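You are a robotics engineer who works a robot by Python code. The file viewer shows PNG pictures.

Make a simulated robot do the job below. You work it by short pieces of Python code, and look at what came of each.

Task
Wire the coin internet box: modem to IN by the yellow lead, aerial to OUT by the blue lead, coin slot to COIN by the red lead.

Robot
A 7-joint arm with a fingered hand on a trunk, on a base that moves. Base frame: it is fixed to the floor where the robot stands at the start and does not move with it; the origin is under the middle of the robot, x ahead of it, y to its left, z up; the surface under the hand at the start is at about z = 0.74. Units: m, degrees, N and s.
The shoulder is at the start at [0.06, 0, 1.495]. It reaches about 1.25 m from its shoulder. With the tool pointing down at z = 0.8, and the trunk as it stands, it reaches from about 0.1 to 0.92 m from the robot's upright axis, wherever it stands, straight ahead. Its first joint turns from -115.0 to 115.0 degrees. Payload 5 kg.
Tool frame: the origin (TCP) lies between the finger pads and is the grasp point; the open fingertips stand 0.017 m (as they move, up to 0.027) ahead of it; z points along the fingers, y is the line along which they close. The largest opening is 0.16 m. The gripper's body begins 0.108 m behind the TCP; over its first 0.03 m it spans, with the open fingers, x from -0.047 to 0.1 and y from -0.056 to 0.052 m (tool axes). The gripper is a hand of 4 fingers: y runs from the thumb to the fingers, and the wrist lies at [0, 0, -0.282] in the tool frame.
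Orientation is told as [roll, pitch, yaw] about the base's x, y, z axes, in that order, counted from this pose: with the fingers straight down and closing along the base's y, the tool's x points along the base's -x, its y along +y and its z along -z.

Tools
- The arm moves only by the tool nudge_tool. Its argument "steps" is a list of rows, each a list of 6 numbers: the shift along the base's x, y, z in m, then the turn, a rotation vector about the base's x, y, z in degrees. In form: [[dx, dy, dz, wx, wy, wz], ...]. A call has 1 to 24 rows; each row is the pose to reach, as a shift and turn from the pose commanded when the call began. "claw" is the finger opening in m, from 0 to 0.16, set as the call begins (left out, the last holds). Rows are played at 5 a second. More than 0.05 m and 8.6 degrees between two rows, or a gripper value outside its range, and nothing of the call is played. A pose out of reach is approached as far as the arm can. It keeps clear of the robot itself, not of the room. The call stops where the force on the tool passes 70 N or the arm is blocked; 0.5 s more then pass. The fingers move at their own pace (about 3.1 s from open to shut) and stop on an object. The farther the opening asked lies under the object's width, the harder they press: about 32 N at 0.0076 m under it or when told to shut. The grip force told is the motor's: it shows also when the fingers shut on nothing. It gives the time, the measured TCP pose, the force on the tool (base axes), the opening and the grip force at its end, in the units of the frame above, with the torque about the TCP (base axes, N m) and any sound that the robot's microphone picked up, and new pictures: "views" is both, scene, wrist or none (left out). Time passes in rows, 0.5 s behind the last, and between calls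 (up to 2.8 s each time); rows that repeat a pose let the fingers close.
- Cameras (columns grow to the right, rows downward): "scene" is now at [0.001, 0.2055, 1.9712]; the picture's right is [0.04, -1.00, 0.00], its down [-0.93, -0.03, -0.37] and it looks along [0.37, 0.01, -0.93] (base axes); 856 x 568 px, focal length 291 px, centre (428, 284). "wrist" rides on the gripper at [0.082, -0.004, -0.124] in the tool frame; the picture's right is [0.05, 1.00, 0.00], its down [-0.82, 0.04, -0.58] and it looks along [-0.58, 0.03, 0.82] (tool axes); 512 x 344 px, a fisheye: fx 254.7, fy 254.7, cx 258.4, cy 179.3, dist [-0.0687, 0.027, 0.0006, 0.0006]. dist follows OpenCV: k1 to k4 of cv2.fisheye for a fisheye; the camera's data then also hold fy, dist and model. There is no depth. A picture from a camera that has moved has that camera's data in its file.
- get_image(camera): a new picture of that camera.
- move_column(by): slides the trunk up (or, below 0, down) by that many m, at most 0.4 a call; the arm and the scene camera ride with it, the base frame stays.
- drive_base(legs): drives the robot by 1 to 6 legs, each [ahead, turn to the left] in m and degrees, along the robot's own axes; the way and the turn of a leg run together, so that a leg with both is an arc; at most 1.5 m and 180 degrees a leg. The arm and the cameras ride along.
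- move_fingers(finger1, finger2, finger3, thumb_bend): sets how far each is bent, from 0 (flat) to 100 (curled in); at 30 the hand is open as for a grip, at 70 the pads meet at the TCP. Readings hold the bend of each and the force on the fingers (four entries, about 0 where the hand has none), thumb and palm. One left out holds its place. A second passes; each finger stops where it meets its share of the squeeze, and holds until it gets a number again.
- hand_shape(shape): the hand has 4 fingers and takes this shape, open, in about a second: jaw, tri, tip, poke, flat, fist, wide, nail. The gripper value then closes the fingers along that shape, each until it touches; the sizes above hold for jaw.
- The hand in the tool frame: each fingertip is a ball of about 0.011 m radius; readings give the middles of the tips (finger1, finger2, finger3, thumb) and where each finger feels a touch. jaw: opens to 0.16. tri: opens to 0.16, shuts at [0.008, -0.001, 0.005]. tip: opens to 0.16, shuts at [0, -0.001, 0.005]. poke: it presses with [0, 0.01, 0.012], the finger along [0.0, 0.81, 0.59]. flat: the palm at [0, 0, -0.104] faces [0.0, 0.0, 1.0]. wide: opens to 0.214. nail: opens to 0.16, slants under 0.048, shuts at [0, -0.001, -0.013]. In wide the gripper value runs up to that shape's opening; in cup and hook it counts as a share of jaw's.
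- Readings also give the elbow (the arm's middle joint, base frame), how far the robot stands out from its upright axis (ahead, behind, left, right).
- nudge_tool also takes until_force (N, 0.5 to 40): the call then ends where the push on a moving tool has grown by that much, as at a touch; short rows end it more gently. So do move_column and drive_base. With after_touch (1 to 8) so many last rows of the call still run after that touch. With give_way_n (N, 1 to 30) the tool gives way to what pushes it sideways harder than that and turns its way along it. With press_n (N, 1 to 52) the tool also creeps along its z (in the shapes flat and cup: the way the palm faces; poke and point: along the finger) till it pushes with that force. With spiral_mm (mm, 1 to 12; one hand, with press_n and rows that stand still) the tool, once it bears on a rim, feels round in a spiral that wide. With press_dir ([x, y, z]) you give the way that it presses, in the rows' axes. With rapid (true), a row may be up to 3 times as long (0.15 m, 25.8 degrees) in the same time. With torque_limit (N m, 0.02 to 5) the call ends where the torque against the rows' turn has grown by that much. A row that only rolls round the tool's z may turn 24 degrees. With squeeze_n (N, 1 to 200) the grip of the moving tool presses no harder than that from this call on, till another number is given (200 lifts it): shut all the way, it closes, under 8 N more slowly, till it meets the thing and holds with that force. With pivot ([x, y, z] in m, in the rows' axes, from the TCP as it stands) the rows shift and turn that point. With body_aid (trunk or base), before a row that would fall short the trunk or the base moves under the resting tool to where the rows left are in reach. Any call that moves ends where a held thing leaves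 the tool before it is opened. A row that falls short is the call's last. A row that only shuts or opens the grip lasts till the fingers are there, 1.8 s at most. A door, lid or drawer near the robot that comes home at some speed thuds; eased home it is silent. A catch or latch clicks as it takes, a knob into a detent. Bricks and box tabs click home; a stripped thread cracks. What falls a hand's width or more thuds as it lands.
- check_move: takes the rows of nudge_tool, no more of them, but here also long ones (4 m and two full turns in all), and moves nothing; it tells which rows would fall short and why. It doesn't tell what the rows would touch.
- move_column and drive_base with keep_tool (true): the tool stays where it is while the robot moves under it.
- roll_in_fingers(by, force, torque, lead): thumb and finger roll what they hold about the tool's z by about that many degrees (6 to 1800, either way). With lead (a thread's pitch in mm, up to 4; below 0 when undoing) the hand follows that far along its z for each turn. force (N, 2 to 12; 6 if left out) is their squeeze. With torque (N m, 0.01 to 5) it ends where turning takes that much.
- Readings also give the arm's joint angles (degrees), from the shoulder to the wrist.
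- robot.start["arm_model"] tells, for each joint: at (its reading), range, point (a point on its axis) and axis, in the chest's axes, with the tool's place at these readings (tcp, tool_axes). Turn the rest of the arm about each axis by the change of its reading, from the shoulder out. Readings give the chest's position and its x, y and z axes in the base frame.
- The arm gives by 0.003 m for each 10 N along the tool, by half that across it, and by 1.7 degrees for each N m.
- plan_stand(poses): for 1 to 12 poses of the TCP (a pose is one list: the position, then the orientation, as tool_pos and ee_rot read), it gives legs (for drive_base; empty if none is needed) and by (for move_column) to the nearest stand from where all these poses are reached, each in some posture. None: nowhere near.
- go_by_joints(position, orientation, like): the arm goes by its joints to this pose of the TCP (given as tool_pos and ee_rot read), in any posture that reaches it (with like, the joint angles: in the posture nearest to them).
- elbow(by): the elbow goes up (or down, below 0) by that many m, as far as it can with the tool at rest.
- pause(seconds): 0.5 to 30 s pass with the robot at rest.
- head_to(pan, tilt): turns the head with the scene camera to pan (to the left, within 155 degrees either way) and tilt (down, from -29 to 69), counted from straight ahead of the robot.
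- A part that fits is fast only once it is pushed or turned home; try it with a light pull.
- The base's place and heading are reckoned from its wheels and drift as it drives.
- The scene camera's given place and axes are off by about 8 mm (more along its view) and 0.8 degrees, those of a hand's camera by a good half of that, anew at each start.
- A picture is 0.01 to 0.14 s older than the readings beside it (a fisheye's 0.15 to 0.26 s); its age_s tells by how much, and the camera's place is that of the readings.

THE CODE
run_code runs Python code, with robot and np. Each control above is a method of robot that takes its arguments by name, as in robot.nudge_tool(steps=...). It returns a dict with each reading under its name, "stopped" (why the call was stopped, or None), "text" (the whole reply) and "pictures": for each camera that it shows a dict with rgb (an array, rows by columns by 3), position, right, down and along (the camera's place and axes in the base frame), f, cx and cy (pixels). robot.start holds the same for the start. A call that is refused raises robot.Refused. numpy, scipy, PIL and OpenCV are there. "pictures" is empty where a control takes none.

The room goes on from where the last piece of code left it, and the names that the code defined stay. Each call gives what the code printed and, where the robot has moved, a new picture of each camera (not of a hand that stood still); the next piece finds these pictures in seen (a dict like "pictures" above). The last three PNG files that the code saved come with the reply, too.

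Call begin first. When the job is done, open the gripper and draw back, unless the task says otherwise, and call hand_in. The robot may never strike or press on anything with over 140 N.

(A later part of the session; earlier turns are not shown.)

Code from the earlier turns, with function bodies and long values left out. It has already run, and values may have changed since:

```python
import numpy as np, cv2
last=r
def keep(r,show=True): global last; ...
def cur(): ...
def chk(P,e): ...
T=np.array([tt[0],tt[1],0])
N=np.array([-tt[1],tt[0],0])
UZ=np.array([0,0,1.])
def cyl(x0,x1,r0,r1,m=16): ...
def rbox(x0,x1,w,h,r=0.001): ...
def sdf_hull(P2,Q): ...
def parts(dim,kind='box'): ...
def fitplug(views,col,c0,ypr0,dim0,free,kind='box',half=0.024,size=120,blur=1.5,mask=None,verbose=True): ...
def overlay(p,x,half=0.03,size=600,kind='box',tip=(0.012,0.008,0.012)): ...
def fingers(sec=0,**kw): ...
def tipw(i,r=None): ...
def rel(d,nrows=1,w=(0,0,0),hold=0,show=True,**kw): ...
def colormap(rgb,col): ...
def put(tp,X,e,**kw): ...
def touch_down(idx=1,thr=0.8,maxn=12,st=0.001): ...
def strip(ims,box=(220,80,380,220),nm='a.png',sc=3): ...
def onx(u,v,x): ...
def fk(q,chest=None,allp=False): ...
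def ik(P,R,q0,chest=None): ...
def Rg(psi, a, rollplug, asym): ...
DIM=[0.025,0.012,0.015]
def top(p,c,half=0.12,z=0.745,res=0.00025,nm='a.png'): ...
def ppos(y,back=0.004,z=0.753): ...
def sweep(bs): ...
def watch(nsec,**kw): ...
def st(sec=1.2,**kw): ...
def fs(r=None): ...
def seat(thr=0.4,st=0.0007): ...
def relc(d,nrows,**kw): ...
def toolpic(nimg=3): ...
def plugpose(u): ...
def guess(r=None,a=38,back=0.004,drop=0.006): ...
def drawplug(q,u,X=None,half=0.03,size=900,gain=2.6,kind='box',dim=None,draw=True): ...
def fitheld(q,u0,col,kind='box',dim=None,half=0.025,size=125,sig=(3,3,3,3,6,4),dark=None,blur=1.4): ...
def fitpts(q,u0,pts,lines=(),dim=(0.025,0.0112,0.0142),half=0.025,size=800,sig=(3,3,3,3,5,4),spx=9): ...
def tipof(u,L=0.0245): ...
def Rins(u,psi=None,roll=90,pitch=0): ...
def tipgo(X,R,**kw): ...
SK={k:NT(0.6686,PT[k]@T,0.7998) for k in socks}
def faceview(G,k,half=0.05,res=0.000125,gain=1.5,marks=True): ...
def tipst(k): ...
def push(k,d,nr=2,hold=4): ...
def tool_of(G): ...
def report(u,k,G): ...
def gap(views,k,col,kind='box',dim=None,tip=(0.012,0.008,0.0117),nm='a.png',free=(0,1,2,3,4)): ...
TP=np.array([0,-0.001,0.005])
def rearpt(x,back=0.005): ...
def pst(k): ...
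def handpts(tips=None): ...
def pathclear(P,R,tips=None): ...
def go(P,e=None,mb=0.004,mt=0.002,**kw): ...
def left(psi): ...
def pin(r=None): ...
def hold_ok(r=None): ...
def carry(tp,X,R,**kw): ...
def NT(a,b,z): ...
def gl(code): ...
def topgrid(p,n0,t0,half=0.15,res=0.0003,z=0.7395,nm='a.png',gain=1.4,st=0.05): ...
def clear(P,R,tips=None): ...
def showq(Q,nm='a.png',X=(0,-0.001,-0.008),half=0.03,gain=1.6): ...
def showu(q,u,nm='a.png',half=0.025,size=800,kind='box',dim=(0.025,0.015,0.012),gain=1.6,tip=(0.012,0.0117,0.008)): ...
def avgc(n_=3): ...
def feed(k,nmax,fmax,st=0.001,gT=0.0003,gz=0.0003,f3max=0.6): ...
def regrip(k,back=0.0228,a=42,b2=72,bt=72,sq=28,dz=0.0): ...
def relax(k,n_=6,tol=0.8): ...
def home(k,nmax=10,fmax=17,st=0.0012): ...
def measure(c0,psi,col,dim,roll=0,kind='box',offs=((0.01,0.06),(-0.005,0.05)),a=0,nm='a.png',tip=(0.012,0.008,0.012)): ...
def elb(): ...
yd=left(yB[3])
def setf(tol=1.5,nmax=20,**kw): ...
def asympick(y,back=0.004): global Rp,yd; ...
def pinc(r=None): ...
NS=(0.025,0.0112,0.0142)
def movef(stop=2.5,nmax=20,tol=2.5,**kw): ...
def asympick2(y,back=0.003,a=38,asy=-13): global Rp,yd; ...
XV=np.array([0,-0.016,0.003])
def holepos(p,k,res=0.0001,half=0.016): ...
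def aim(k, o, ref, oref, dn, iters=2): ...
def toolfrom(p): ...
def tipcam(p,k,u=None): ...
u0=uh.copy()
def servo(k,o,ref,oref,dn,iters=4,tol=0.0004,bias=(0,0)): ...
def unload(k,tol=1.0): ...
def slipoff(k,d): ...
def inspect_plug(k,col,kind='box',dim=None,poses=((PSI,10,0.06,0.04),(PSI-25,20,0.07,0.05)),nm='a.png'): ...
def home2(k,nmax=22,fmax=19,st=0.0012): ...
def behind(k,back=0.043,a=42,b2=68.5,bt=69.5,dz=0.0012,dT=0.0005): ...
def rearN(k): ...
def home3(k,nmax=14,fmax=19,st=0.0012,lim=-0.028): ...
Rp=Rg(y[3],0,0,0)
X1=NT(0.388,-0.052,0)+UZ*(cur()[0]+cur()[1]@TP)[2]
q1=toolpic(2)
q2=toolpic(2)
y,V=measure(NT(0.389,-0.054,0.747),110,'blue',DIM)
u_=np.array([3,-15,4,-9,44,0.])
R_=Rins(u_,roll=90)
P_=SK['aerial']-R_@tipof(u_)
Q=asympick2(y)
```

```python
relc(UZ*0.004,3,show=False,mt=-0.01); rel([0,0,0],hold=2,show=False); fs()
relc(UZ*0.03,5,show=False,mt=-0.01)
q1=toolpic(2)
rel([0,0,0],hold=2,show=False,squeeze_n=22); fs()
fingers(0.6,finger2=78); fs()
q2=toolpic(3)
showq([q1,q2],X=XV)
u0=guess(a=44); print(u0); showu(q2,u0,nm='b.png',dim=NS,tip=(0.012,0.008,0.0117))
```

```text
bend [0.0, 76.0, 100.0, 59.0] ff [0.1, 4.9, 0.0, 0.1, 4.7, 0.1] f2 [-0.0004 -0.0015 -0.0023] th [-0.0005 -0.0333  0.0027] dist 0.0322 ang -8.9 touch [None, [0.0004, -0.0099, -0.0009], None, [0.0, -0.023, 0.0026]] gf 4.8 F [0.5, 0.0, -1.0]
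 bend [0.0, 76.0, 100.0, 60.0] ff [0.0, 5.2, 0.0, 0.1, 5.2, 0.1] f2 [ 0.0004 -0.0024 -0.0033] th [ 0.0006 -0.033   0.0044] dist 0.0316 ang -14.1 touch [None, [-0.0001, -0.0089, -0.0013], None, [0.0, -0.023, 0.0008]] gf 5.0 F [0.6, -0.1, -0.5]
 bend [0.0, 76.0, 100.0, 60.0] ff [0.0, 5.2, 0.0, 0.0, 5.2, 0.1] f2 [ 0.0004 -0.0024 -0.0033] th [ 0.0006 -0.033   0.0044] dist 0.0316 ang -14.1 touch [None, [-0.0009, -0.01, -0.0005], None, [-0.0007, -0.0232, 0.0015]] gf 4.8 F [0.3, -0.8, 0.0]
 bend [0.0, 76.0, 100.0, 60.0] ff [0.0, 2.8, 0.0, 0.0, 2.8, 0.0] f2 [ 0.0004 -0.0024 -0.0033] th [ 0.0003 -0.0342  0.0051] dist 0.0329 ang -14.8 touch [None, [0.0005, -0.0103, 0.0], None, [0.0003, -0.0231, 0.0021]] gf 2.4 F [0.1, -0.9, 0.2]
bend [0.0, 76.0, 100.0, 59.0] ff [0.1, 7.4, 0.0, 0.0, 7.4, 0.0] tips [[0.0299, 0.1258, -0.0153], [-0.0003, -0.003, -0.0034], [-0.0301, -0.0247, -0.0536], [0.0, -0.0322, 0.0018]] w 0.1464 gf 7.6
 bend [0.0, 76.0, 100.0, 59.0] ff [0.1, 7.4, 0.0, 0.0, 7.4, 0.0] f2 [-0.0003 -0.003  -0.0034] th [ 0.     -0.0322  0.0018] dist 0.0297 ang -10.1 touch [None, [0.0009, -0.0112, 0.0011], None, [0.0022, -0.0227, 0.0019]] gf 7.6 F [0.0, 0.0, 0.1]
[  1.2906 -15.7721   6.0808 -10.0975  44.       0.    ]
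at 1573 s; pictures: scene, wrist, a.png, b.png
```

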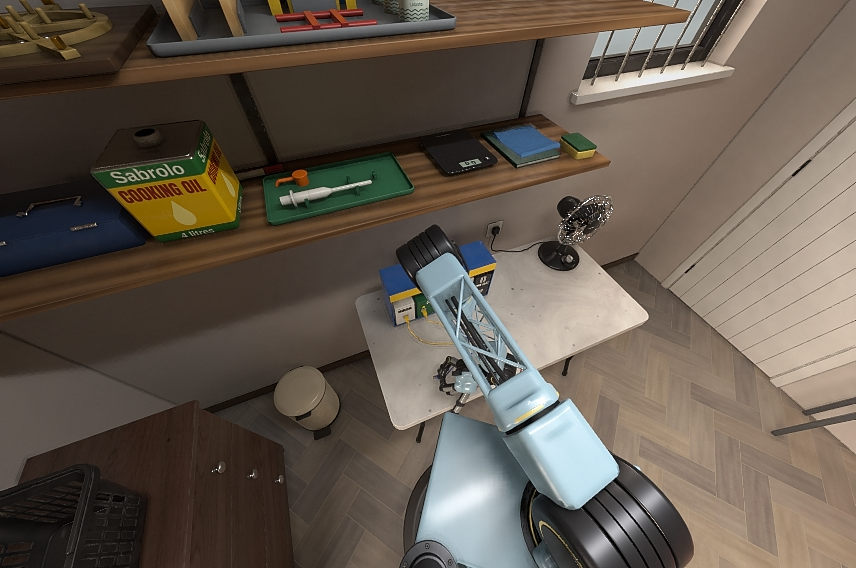

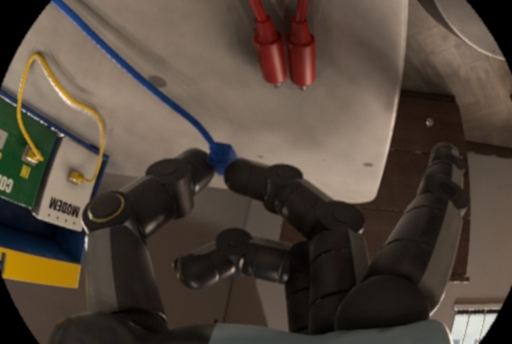

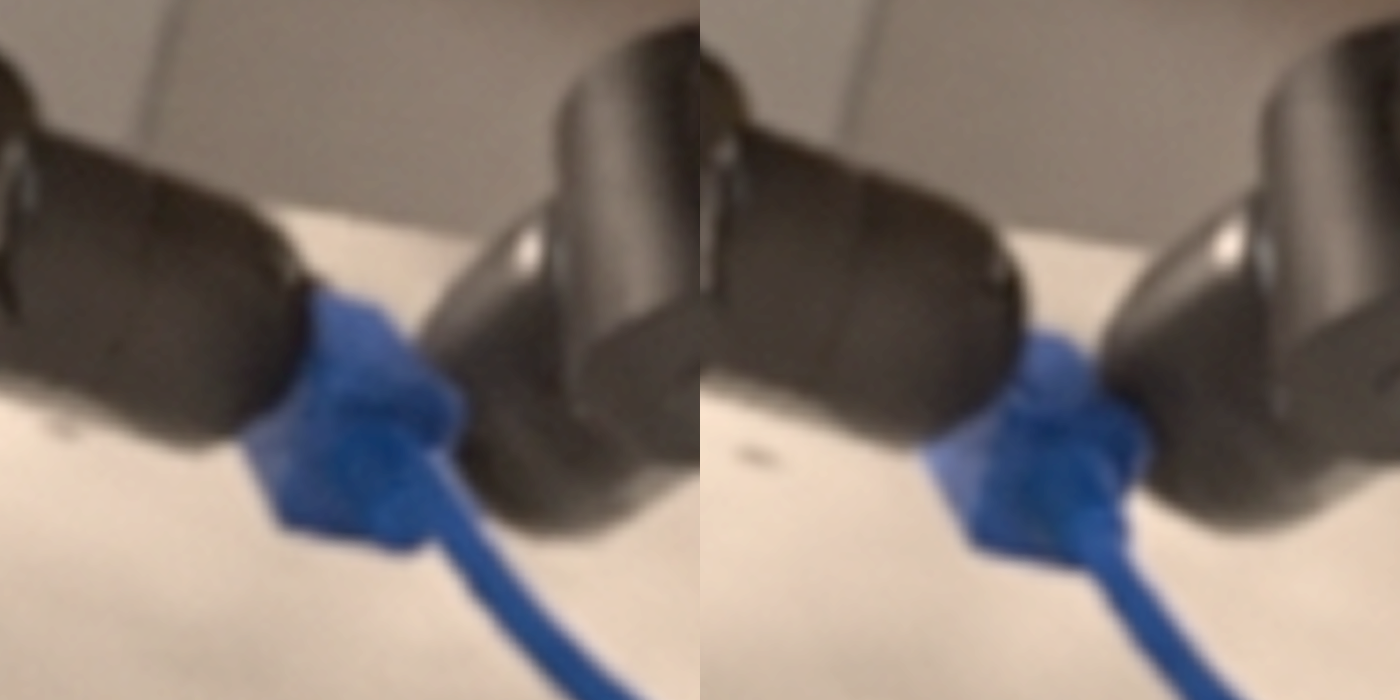

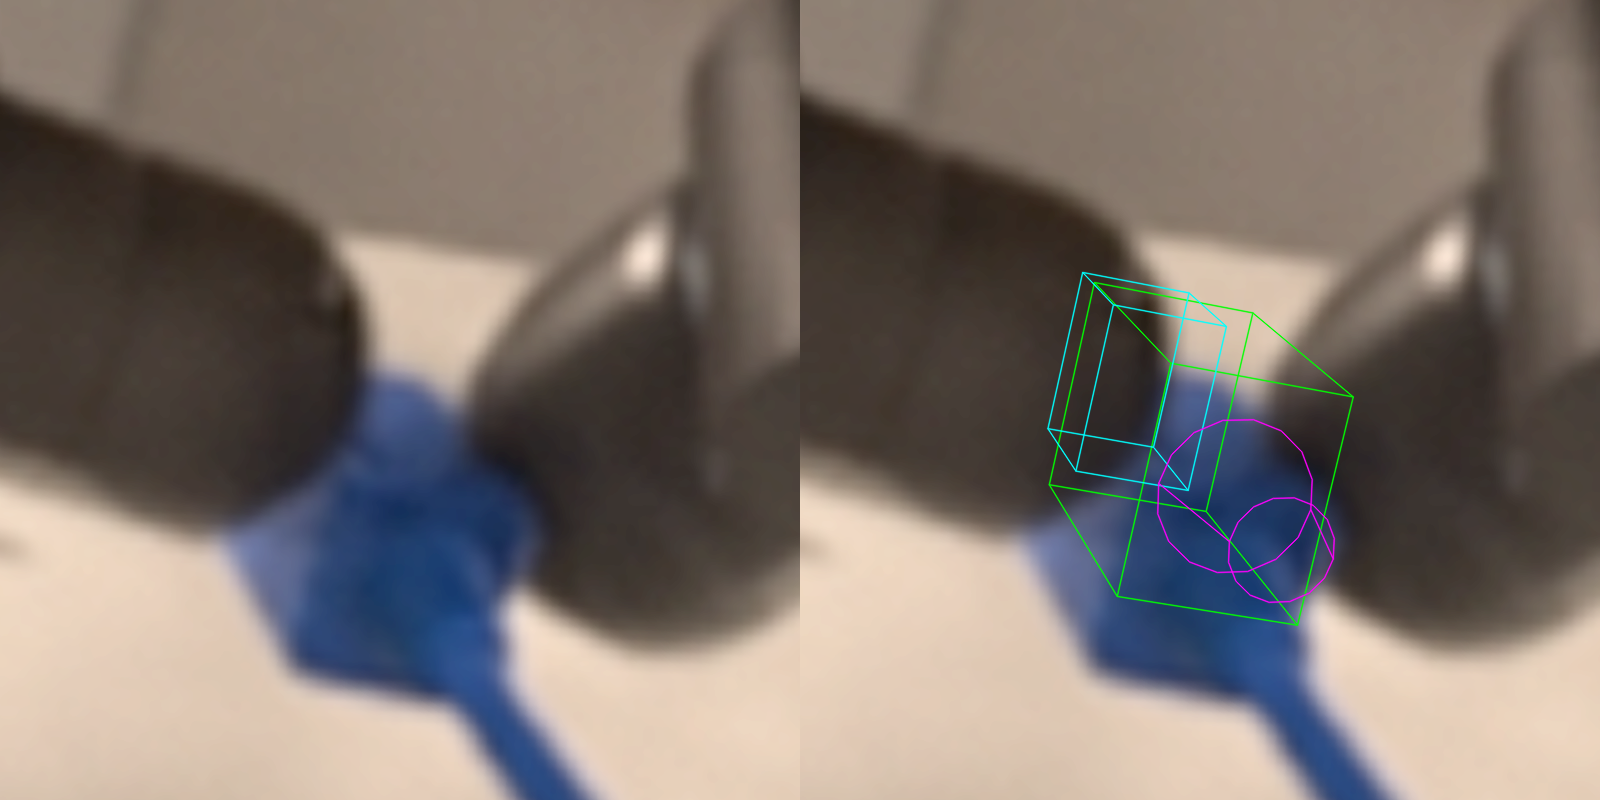

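```python
rel([0,0,0],hold=0,show=False,squeeze_n=12)
relc(-UZ*0.026,4,show=False,mt=-0.01); pst('aerial')
for i in range(12):
    rel(-UZ*0.001,1,hold=1,show=False); fs(); print([tipw(i)[2] for i in (1,3)])
    if last['contact_force'][2]>2.5 or not hold_ok(): break
showq([toolpic(2)],X=XV)
```

```text
bend [0.0, 76.0, 100.0, 40.0] ff [0.0, 6.6, 0.1, 0.0, 6.8, 0.0] f2 [ 0.     -0.0025 -0.0045] th [-0.0002 -0.0311  0.002 ] dist 0.0293 ang -12.8 touch [None, [0.001, -0.0088, -0.0018], None, [-0.0001, -0.0224, 0.0009]] gf 6.8 F [0.1, -0.7, -0.5]
 pinch N,T,z mm -294.1 -243.6 -46.0  F N,T,z -0.3 0.6 -0.5  M -0.01 0.02 0.03 ff [0.0, 6.6, 0.1, 0.0, 6.8, 0.0] w 0.1457 []
 bend [0.0, 76.0, 100.0, 40.0] ff [0.1, 6.6, 0.0, 0.0, 6.8, 0.1] f2 [ 0.     -0.0025 -0.0045] th [-0.0002 -0.0311  0.002 ] dist 0.0293 ang -12.8 touch [None, [0.0012, -0.0095, -0.002], None, [-0.0002, -0.0221, 0.0009]] gf 6.6 F [0.3, 0.3, -0.1]
[np.float64(0.7619022152553757), np.float64(0.7621849764778141)]
 bend [0.0, 76.0, 100.0, 40.0] ff [0.0, 6.6, 0.0, 0.0, 6.7, 0.0] f2 [ 0.     -0.0025 -0.0045] th [-0.0002 -0.0311  0.002 ] dist 0.0293 ang -12.8 touch [None, [0.0011, -0.0094, -0.0023], None, [0.0, -0.0214, 0.0008]] gf 6.8 F [-0.2, 0.1, -0.6]
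[np.float64(0.7601022152553757), np.float64(0.7603849764778141)]
 bend [0.0, 76.0, 100.0, 40.0] ff [0.0, 6.6, 0.0, 0.1, 6.8, 0.1] f2 [ 0.     -0.0025 -0.0045] th [-0.0002 -0.0311  0.002 ] dist 0.0293 ang -12.8 touch [None, [0.0009, -0.0084, -0.0024], None, [-0.0008, -0.0219, 0.001]] gf 6.8 F [0.1, -0.9, -0.8]
[np.float64(0.7590022152553757), np.float64(0.7592849764778141)]
 bend [0.0, 76.0, 100.0, 40.0] ff [0.1, 6.5, 0.0, 0.0, 6.8, 0.1] f2 [ 0.     -0.0025 -0.0045] th [-0.0002 -0.0311  0.002 ] dist 0.0293 ang -12.8 touch [None, [0.0011, -0.0091, -0.002], None, [0.0002, -0.0221, 0.0015]] gf 6.4 F [-0.4, -0.1, -0.5]
[np.float64(0.7583022152553757), np.float64(0.7585849764778141)]
 bend [0.0, 76.0, 100.0, 40.0] ff [0.0, 6.7, 0.1, 0.1, 6.8, 0.1] f2 [ 0.     -0.0025 -0.0045] th [-0.0002 -0.0311  0.002 ] dist 0.0293 ang -12.8 touch [None, [0.0008, -0.0098, -0.0024], None, [0.0004, -0.022, 0.0006]] gf 6.5 F [-0.3, 0.3, 0.0]
[np.float64(0.7581022152553757), np.float64(0.7583849764778141)]
 bend [0.0, 76.0, 100.0, 40.0] ff [0.1, 6.5, 0.0, 0.1, 7.6, 0.1] f2 [ 0.     -0.0025 -0.0045] th [-0.0002 -0.0311  0.002 ] dist 0.0293 ang -12.8 touch [None, [0.0012, -0.0094, -0.0026], None, [0.002, -0.0233, 0.0045]] gf 7.2 F [1.0, 0.1, 2.6]
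[np.float64(0.7575041435431121), np.float64(0.7578272412977071)]
at 1578 s; pictures: scene, wrist, a.png
```

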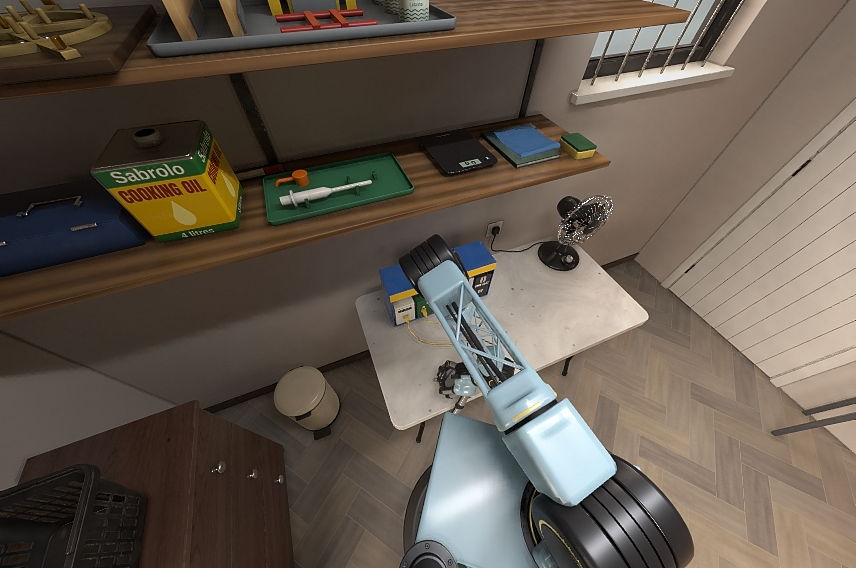

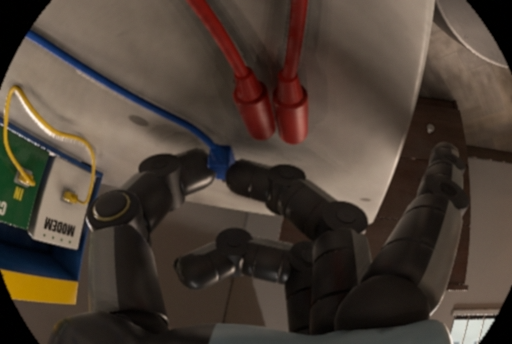

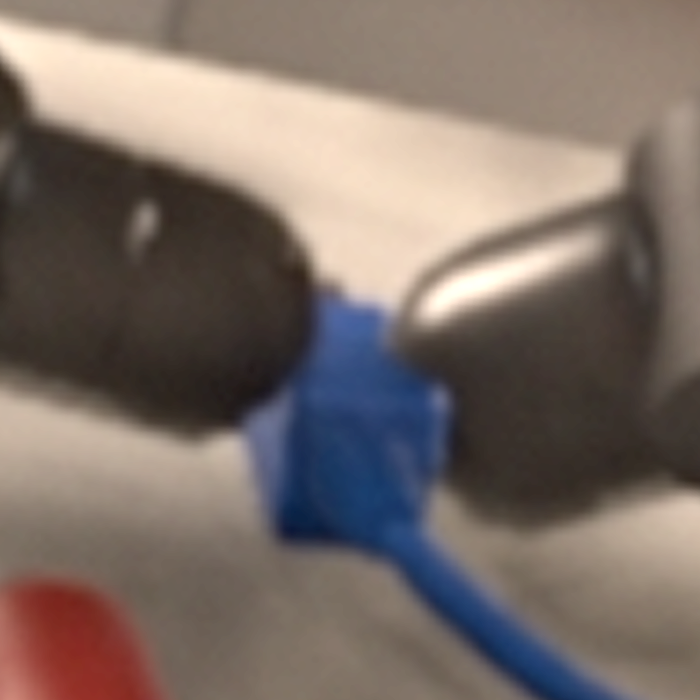

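```python
rel([0,0,0],hold=3,show=False,squeeze_n=4); fs()
fingers(0.5,finger2=72); fs()
q1=toolpic(2)
rel(-yd*0.002+UZ*0.001,2,show=False); fs()
rel(UZ*0.04,5,show=False); fs()
q2=toolpic(2)
showq([q1,q2],X=XV,half=0.05)
```

```text
bend [0.0, 76.0, 100.0, 40.0] ff [0.0, 3.9, 0.0, 0.1, 5.0, 0.1] f2 [ 0.0005 -0.0008 -0.0048] th [-0.0002 -0.0311  0.002 ] dist 0.0311 ang -12.6 touch [None, [0.002, -0.0089, -0.0025], None, [0.0024, -0.0225, 0.0041]] gf 4.9 F [0.9, -0.9, 2.4]
bend [0.0, 74.0, 100.0, 59.0] ff [0.0, 1.7, 0.0, 0.0, 0.3, 0.0] tips [[0.0299, 0.1258, -0.0153], [-0.0001, 0.0045, 0.0], [-0.0301, -0.0247, -0.0536], [-0.0002, -0.0311, 0.002]] w 0.146 gf 0.9
 bend [0.0, 74.0, 100.0, 59.0] ff [0.0, 1.7, 0.0, 0.0, 0.3, 0.0] f2 [-0.0001  0.0045  0.    ] th [-0.0002 -0.0311  0.002 ] dist 0.0357 ang -3.2 touch [None, [0.0069, -0.001, 0.0094], None, None] gf 0.9 F [0.7, 0.4, 1.9]
 bend [0.0, 73.0, 100.0, 59.0] ff [0.0, 1.0, 0.0, 0.0, 0.1, 0.0] f2 [-0.0002  0.0054  0.0021] th [-0.0002 -0.0311  0.002 ] dist 0.0365 ang 0.2 touch [None, [0.006, 0.0015, 0.0125], None, None] gf 0.7 F [0.5, -0.8, 0.9]
 bend [0.0, 73.0, 100.0, 59.0] ff [0.1, 0.0, 0.0, 0.0, 0.0, 0.1] f2 [-0.0008  0.005   0.0017] th [-0.0002 -0.0311  0.002 ] dist 0.0361 ang -0.5 touch None gf 0.1 F [0.1, 0.6, -1.4]
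at 1583 s; pictures: scene, wrist, a.png
```

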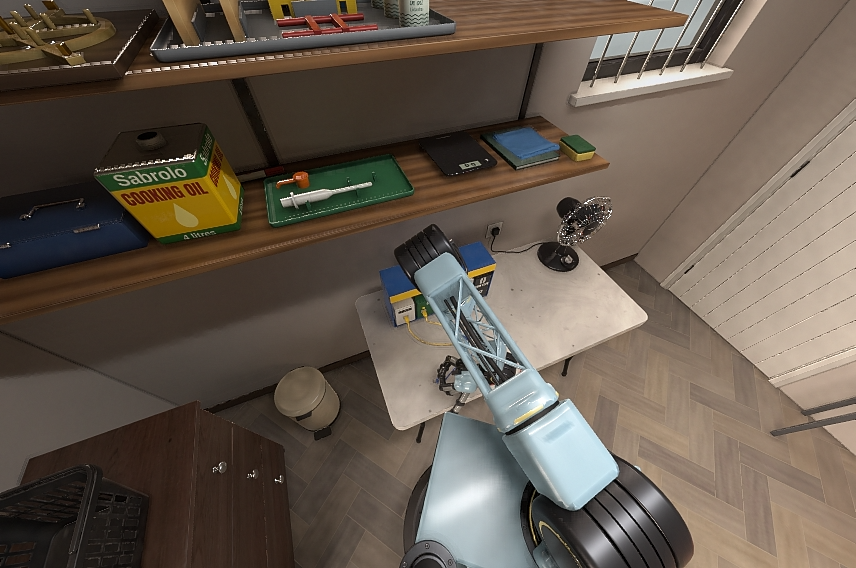

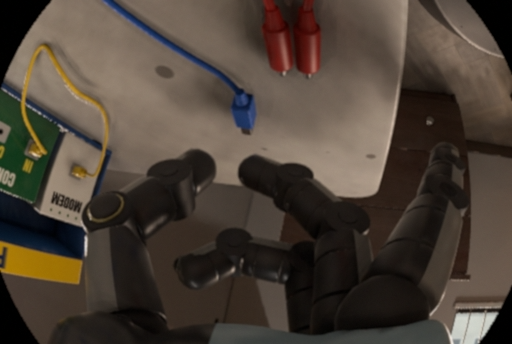

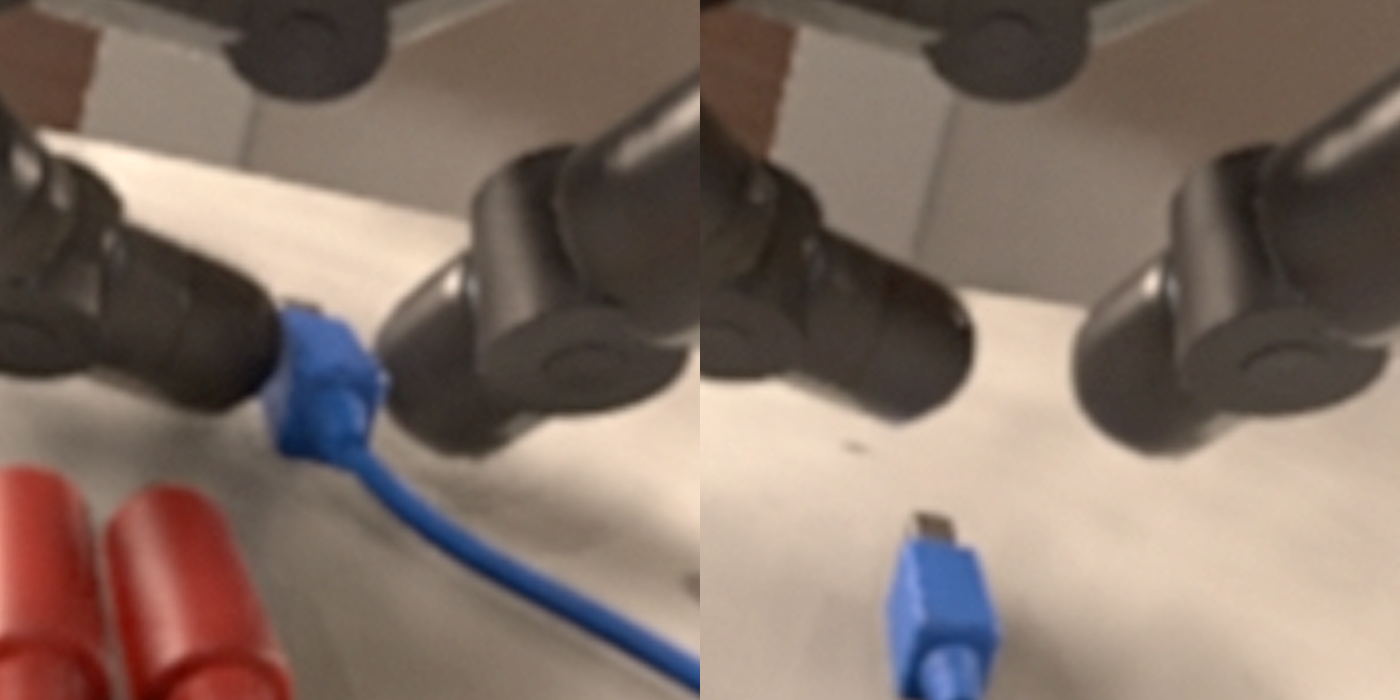

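```python
rel(UZ*0.02,2,show=False)
rel([0,0,0],show=False,squeeze_n=14)
setf(finger1=0,finger3=100,finger2=60,thumb_bend=54,tol=2.1)
y,V=measure(y[:3]/1000,y[3],'blue',DIM)
print(y[:3]@N,y[:3]@T)
def asympick3(y,back=0.003,a=40,asy=-18):
    global Rp,yd
    rel([0,0,0],show=False,squeeze_n=14)
    setf(finger1=0,finger3=100,finger2=76,thumb_bend=55,tol=2.1)
    Rp=Rg(y[3],a,0,asy); yd=left(y[3]); F2=np.array([0,-0.0014,-0.0033])
    X=ppos(y,back,z=0.7522)+yd*(0.0056+0.0108+0.003)
    put(F2,X+UZ*0.04,Rp,show=False,mt=-0.02); put(F2,X+UZ*0.015,Rp,show=False,step=0.01,mt=-0.02); elb()
    r=put(F2,X+UZ*0.004,Rp,step=0.004,until_force=2.5,show=False,mt=-0.03); print(r['stopped']); fs()
    for i in range(12):
        if max(last['finger forces'])>0.5: break
        rel([0,0,-0.0007],hold=1,show=False)
    fs(); print([tipw(i) for i in (1,3)],y[:3])
    return toolpic(2)
q=asympick3(y); showq([q],X=XV,nm='b.png')
```

```text
setf 2 calls
 bend [0.0, 60.0, 100.0, 54.0] ff [0.0, 0.0, 0.0, 0.0, 0.1, 0.0] f2 [0.0003 0.03   0.0061] th [ 0.0007 -0.0452  0.0038] dist 0.0752 ang 1.8 touch None gf 0.0 F [-0.4, 0.4, 0.3]
fit c [270.865  278.1269 747.    ] ypr [111.5579   0.       0.    ] dim [25. 12. 15.] rms 0.11627919608638937
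384.34730123785226 -54.76815457245237
setf 2 calls
 bend [0.0, 76.0, 100.0, 55.0] ff [0.1, 0.0, 0.0, 0.0, 0.0, 0.0] f2 [-0.0002 -0.0017 -0.002 ] th [-0.0003 -0.0426  0.0039] dist 0.0413 ang -8.2 touch None gf 0.1 F [-0.1, 1.4, 0.1]
elbow N,T,z 0.436 -0.091 1.348 joints [-44.4, 88.1, -22.0, 125.7, -44.2, -82.6, -117.8]
None
 bend [0.0, 76.0, 100.0, 55.0] ff [0.1, 0.0, 0.0, 0.0, 0.1, 0.0] f2 [-0.0002 -0.0017 -0.002 ] th [-0.0003 -0.0426  0.0039] dist 0.0413 ang -8.2 touch None gf 0.1 F [-0.6, -0.2, -0.3]
 bend [0.0, 76.0, 100.0, 55.0] ff [0.0, 1.5, 0.0, 0.1, 0.1, 0.0] f2 [-0.0005 -0.003  -0.0022] th [-0.0003 -0.0426  0.0039] dist 0.0401 ang -8.8 touch [None, [0.0056, 0.0009, 0.0059], None, None] gf 1.1 F [-0.6, 1.0, 1.7]
[array([0.2572, 0.2673, 0.7503]), array([0.2956, 0.2778, 0.7552])] [270.865  278.1269 747.    ]
at 1601 s; pictures: scene, wrist, a.png, b.png
```

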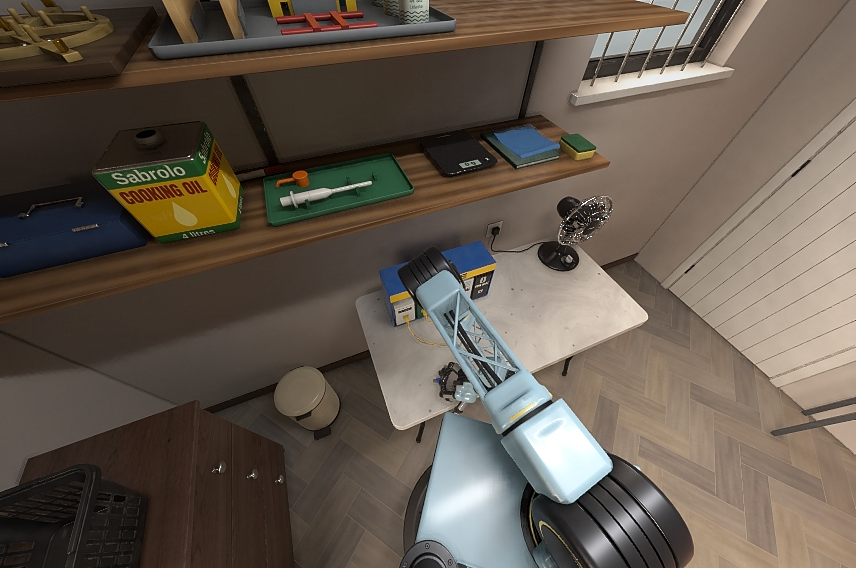

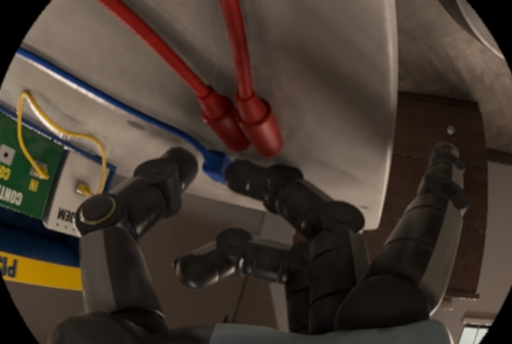

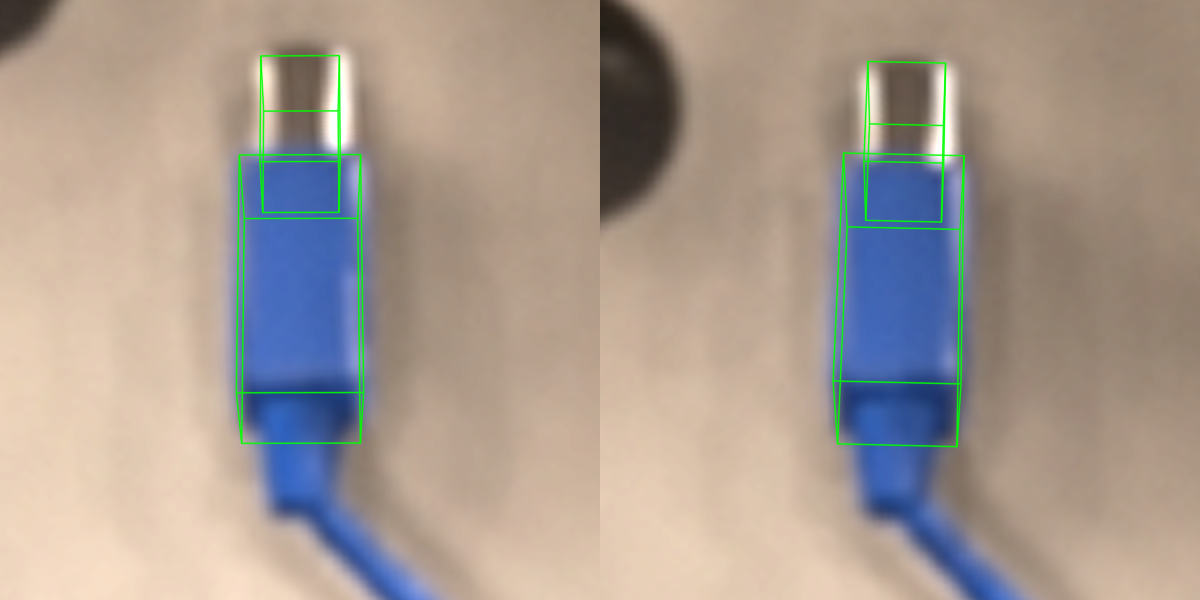

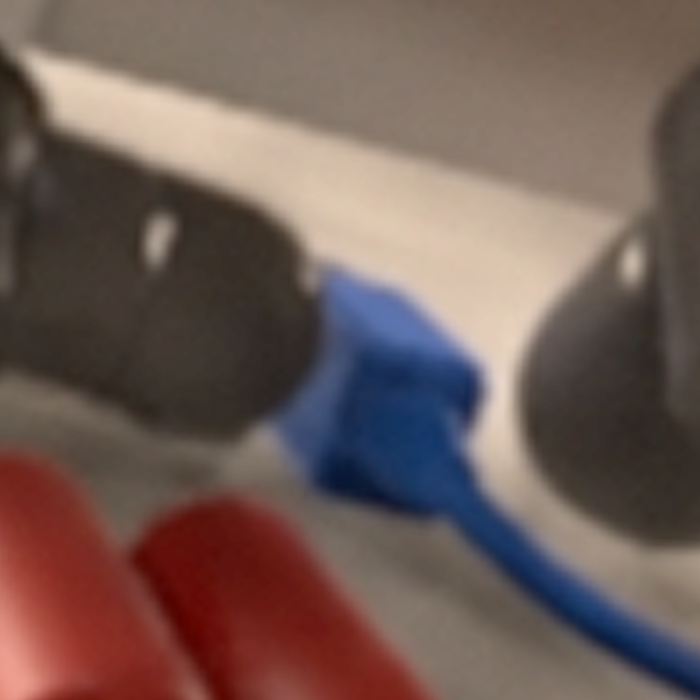

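```python
fingers(0.5,thumb_bend=58); fs(); print([tipw(i) for i in (1,3)])
q1=toolpic(2)
fingers(0.5,thumb_bend=60); fs(); print([tipw(i) for i in (1,3)])
q2=toolpic(2)
showq([q1,q2],X=XV)
```

```text
bend [0.0, 76.0, 100.0, 57.0] ff [0.1, 0.7, 0.1, 0.1, 0.1, 0.1] tips [[0.0299, 0.1258, -0.0153], [0.0002, -0.0022, -0.0026], [-0.0301, -0.0247, -0.0536], [0.0009, -0.0392, 0.0039]] w 0.1543 gf 0.2
 bend [0.0, 76.0, 100.0, 57.0] ff [0.1, 0.7, 0.1, 0.1, 0.1, 0.1] f2 [ 0.0002 -0.0022 -0.0026] th [ 0.0009 -0.0392  0.0039] dist 0.0376 ang -10.0 touch [None, [0.0061, 0.002, 0.0055], None, None] gf 0.2 F [0.6, 0.4, -0.3]
[array([0.2549, 0.2676, 0.7504]), array([0.2909, 0.2777, 0.754 ])]
bend [0.0, 76.0, 100.0, 59.0] ff [0.1, 5.2, 0.0, 0.0, 8.8, 0.1] tips [[0.0299, 0.1258, -0.0153], [0.0, -0.0009, -0.003], [-0.0301, -0.0247, -0.0536], [0.0006, -0.0311, 0.0023]] w 0.1471 gf 7.1
 bend [0.0, 76.0, 100.0, 59.0] ff [0.1, 5.2, 0.0, 0.0, 8.8, 0.1] f2 [ 0.     -0.0009 -0.003 ] th [ 0.0006 -0.0311  0.0023] dist 0.0307 ang -10.0 touch [None, [0.0, -0.0075, -0.0008], None, [0.0028, -0.0274, 0.0078]] gf 7.1 F [1.2, 1.4, 3.7]
[array([0.2542, 0.2674, 0.7517]), array([0.2836, 0.2755, 0.7546])]
at 1605 s; pictures: scene, wrist, a.png
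```

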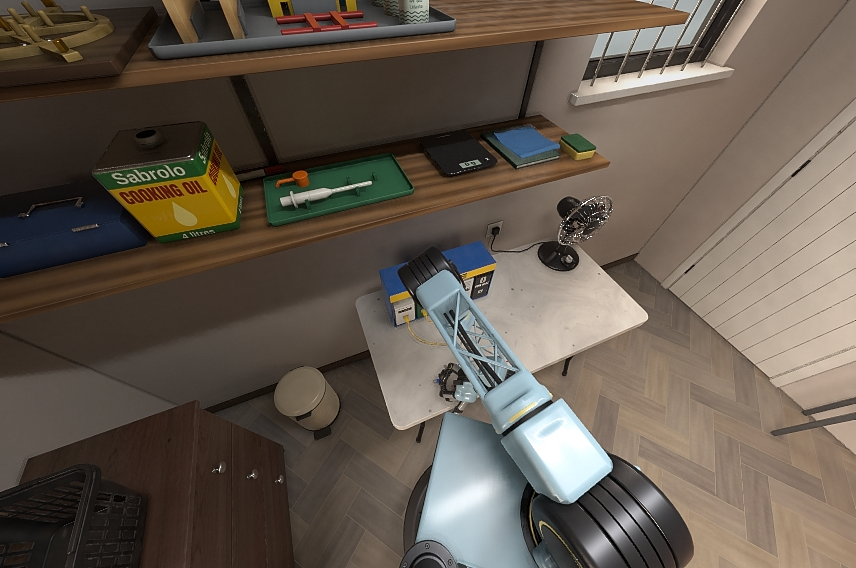

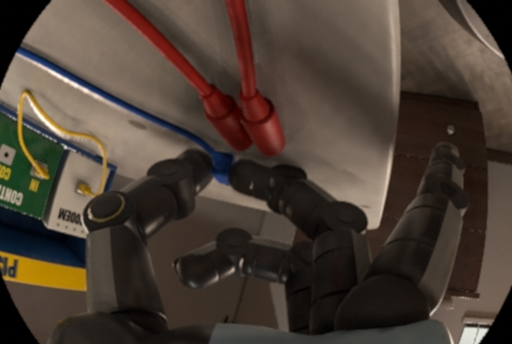

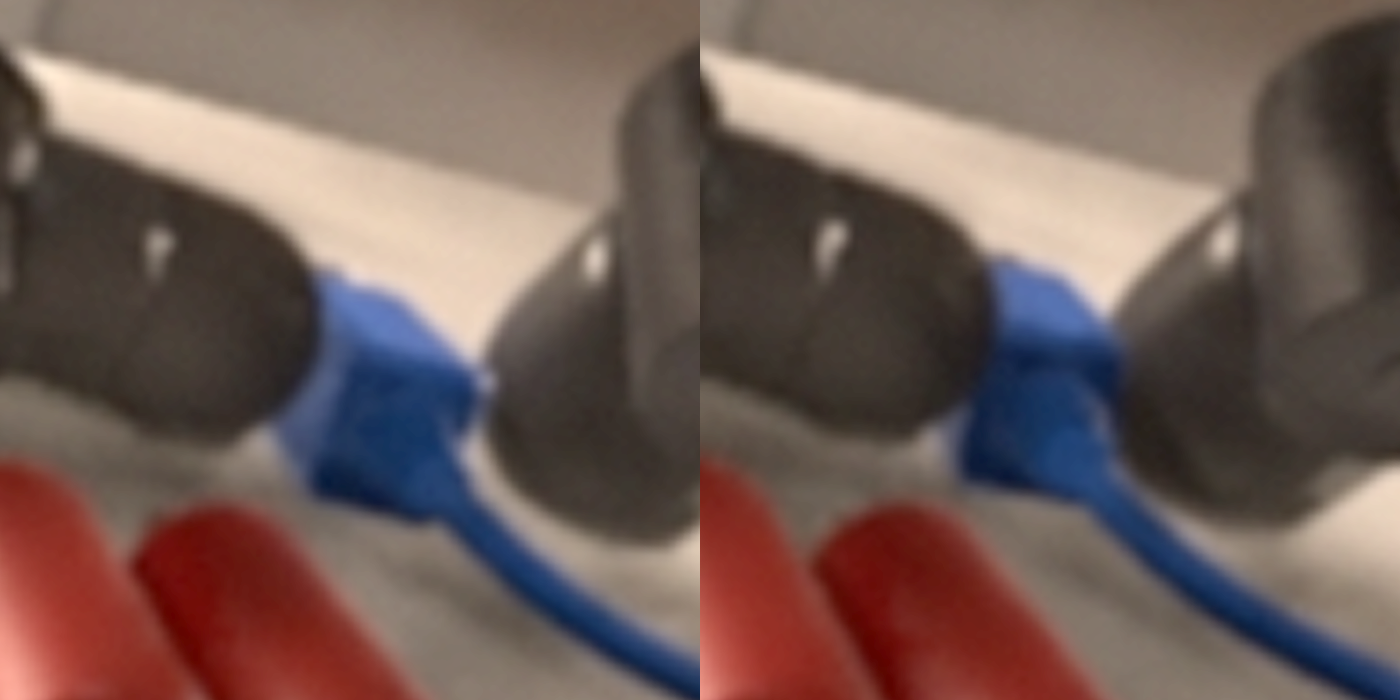

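```python
relc(UZ*0.005,4,show=False,mt=-0.03); rel([0,0,0],hold=2,show=False); fs()
q1=toolpic(2)
relc(UZ*0.015,4,show=False,mt=-0.03); keep(robot.pause(seconds=2),False); fs()
q2=toolpic(3)
showq([q1,q2],X=XV)
u0=guess(a=42,drop=0.004); print(u0); showu(q2,u0,nm='b.png',dim=NS,tip=(0.012,0.008,0.0117))
```

```text
bend [0.0, 76.0, 100.0, 59.0] ff [0.1, 5.7, 0.1, 0.0, 5.6, 0.0] f2 [ 0.     -0.0009 -0.003 ] th [ 0.0006 -0.0311  0.0023] dist 0.0307 ang -10.0 touch [None, [-0.0001, -0.0088, -0.0019], None, [0.0004, -0.0218, 0.0006]] gf 5.9 F [0.7, -1.2, -0.5]
 bend [0.0, 76.0, 100.0, 59.0] ff [0.0, 5.6, 0.0, 0.0, 5.5, 0.1] f2 [ 0.     -0.0009 -0.003 ] th [ 0.0006 -0.0311  0.0023] dist 0.0307 ang -10.0 touch [None, [0.0005, -0.0081, -0.0013], None, [-0.0004, -0.0209, 0.0011]] gf 5.3 F [0.3, -0.2, -0.6]
 bend [0.0, 76.0, 100.0, 59.0] ff [0.0, 5.6, 0.1, 0.0, 5.6, 0.0] f2 [ 0.     -0.0009 -0.003 ] th [ 0.0006 -0.0311  0.0023] dist 0.0307 ang -10.0 touch [None, [0.0004, -0.0096, -0.002], None, [0.0, -0.021, 0.0011]] gf 5.6 F [-0.4, -0.2, -0.4]
 bend [0.0, 76.0, 100.0, 59.0] ff [0.0, 5.6, 0.0, 0.0, 5.6, 0.0] f2 [ 0.     -0.0009 -0.003 ] th [ 0.0006 -0.0311  0.0023] dist 0.0307 ang -10.0 touch [None, [-0.0002, -0.009, -0.0013], None, [-0.0003, -0.0209, 0.0019]] gf 5.1 F [-0.1, 0.7, 0.4]
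[ -0.2961 -14.4195   5.1081  -9.9539  42.       0.    ]
at 1610 s; pictures: scene, wrist, a.png, b.png
```

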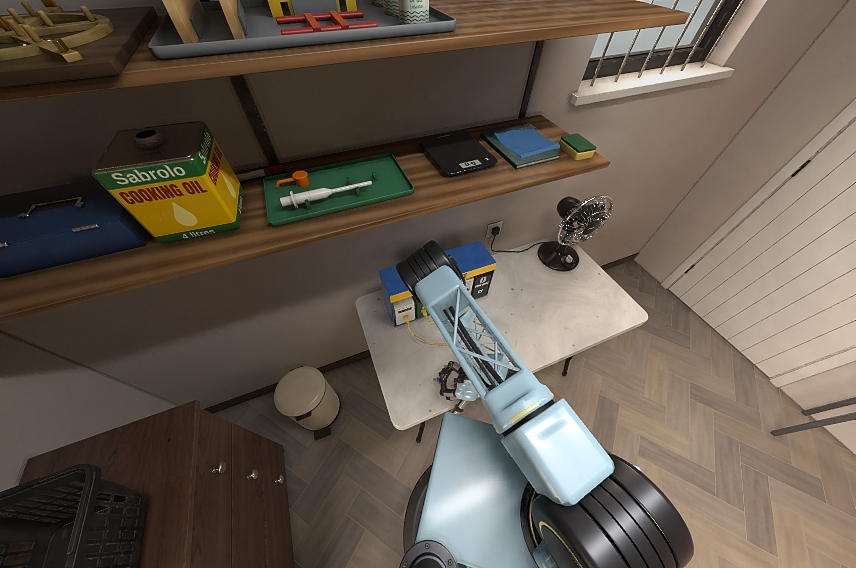

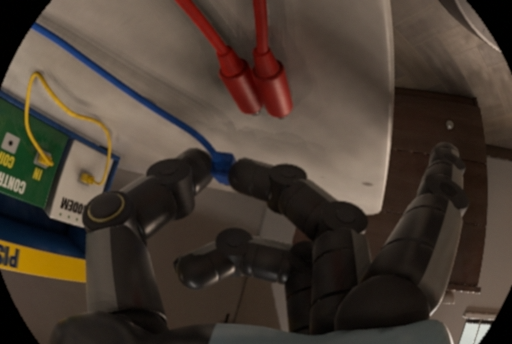

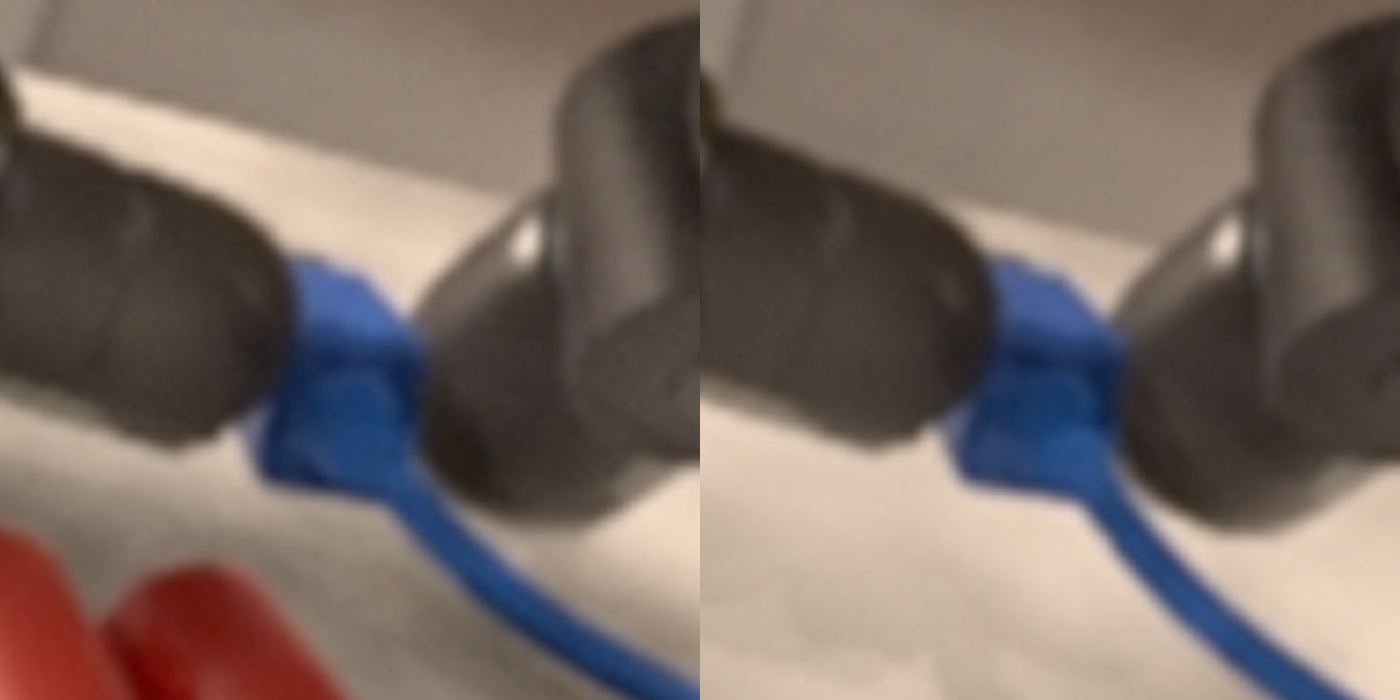

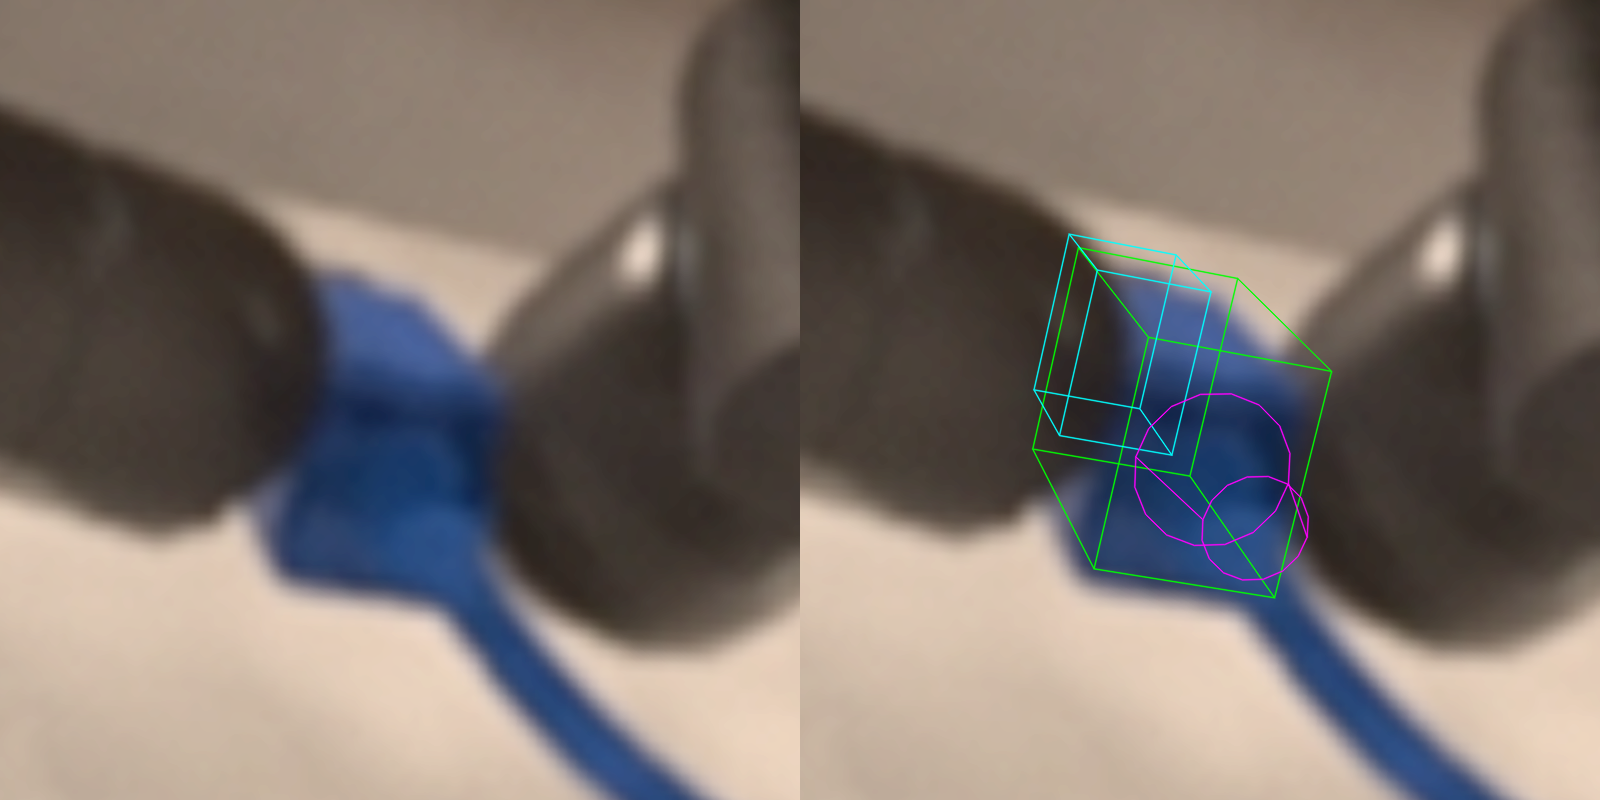

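```python
fingers(0.5,finger2=77); fs()
rel([0,0,0],hold=2,show=False,squeeze_n=20); fs()
fingers(0.6,finger2=78); fs()
keep(robot.pause(seconds=2),False); fs()
q3=toolpic(3)
showq([q2,q3],X=XV)
u0=np.array([0.8,-13.5,4.6,-9,42,0]); showu(q3,u0,nm='b.png',dim=NS,tip=(0.012,0.008,0.0117),gain=2.2)
```

```text
bend [0.0, 75.0, 100.0, 61.0] ff [0.1, 6.8, 0.0, 0.0, 6.7, 0.1] tips [[0.0299, 0.1258, -0.0153], [-0.0001, -0.0004, -0.003], [-0.0301, -0.0247, -0.0536], [0.0002, -0.029, 0.0027]] w 0.1436 gf 6.3
 bend [0.0, 75.0, 100.0, 61.0] ff [0.1, 6.8, 0.0, 0.0, 6.7, 0.1] f2 [-0.0001 -0.0004 -0.003 ] th [ 0.0002 -0.029   0.0027] dist 0.0292 ang -11.3 touch [None, [0.0007, -0.0085, -0.0005], None, [0.0006, -0.0198, 0.0014]] gf 6.3 F [0.5, -0.4, -0.6]
 bend [0.0, 77.0, 100.0, 42.0] ff [0.0, 0.0, 0.0, 0.0, 0.1, 0.0] f2 [ 0.0001 -0.0042 -0.0047] th [ 0.0005 -0.0351  0.0044] dist 0.0322 ang -16.4 touch None gf 0.0 F [0.3, -0.5, 0.0]
bend [0.0, 78.0, 100.0, 40.0] ff [0.0, 0.1, 0.0, 0.0, 0.0, 0.0] tips [[0.0299, 0.1258, -0.0153], [0.0001, -0.0052, -0.0057], [-0.0301, -0.0247, -0.0536], [-0.0004, -0.0324, 0.0024]] w 0.148 gf 0.0
 bend [0.0, 78.0, 100.0, 40.0] ff [0.0, 0.1, 0.0, 0.0, 0.0, 0.0] f2 [ 0.0001 -0.0052 -0.0057] th [-0.0004 -0.0324  0.0024] dist 0.0284 ang -16.6 touch None gf 0.0 F [-1.0, 0.6, 0.2]
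 bend [0.0, 78.0, 100.0, 40.0] ff [0.0, 0.1, 0.0, 0.0, 0.1, 0.0] f2 [ 0.0001 -0.0052 -0.0057] th [-0.0004 -0.0324  0.0024] dist 0.0284 ang -16.6 touch None gf 0.0 F [0.5, -0.4, 0.1]
at 1617 s; pictures: scene, wrist, a.png, b.png
```

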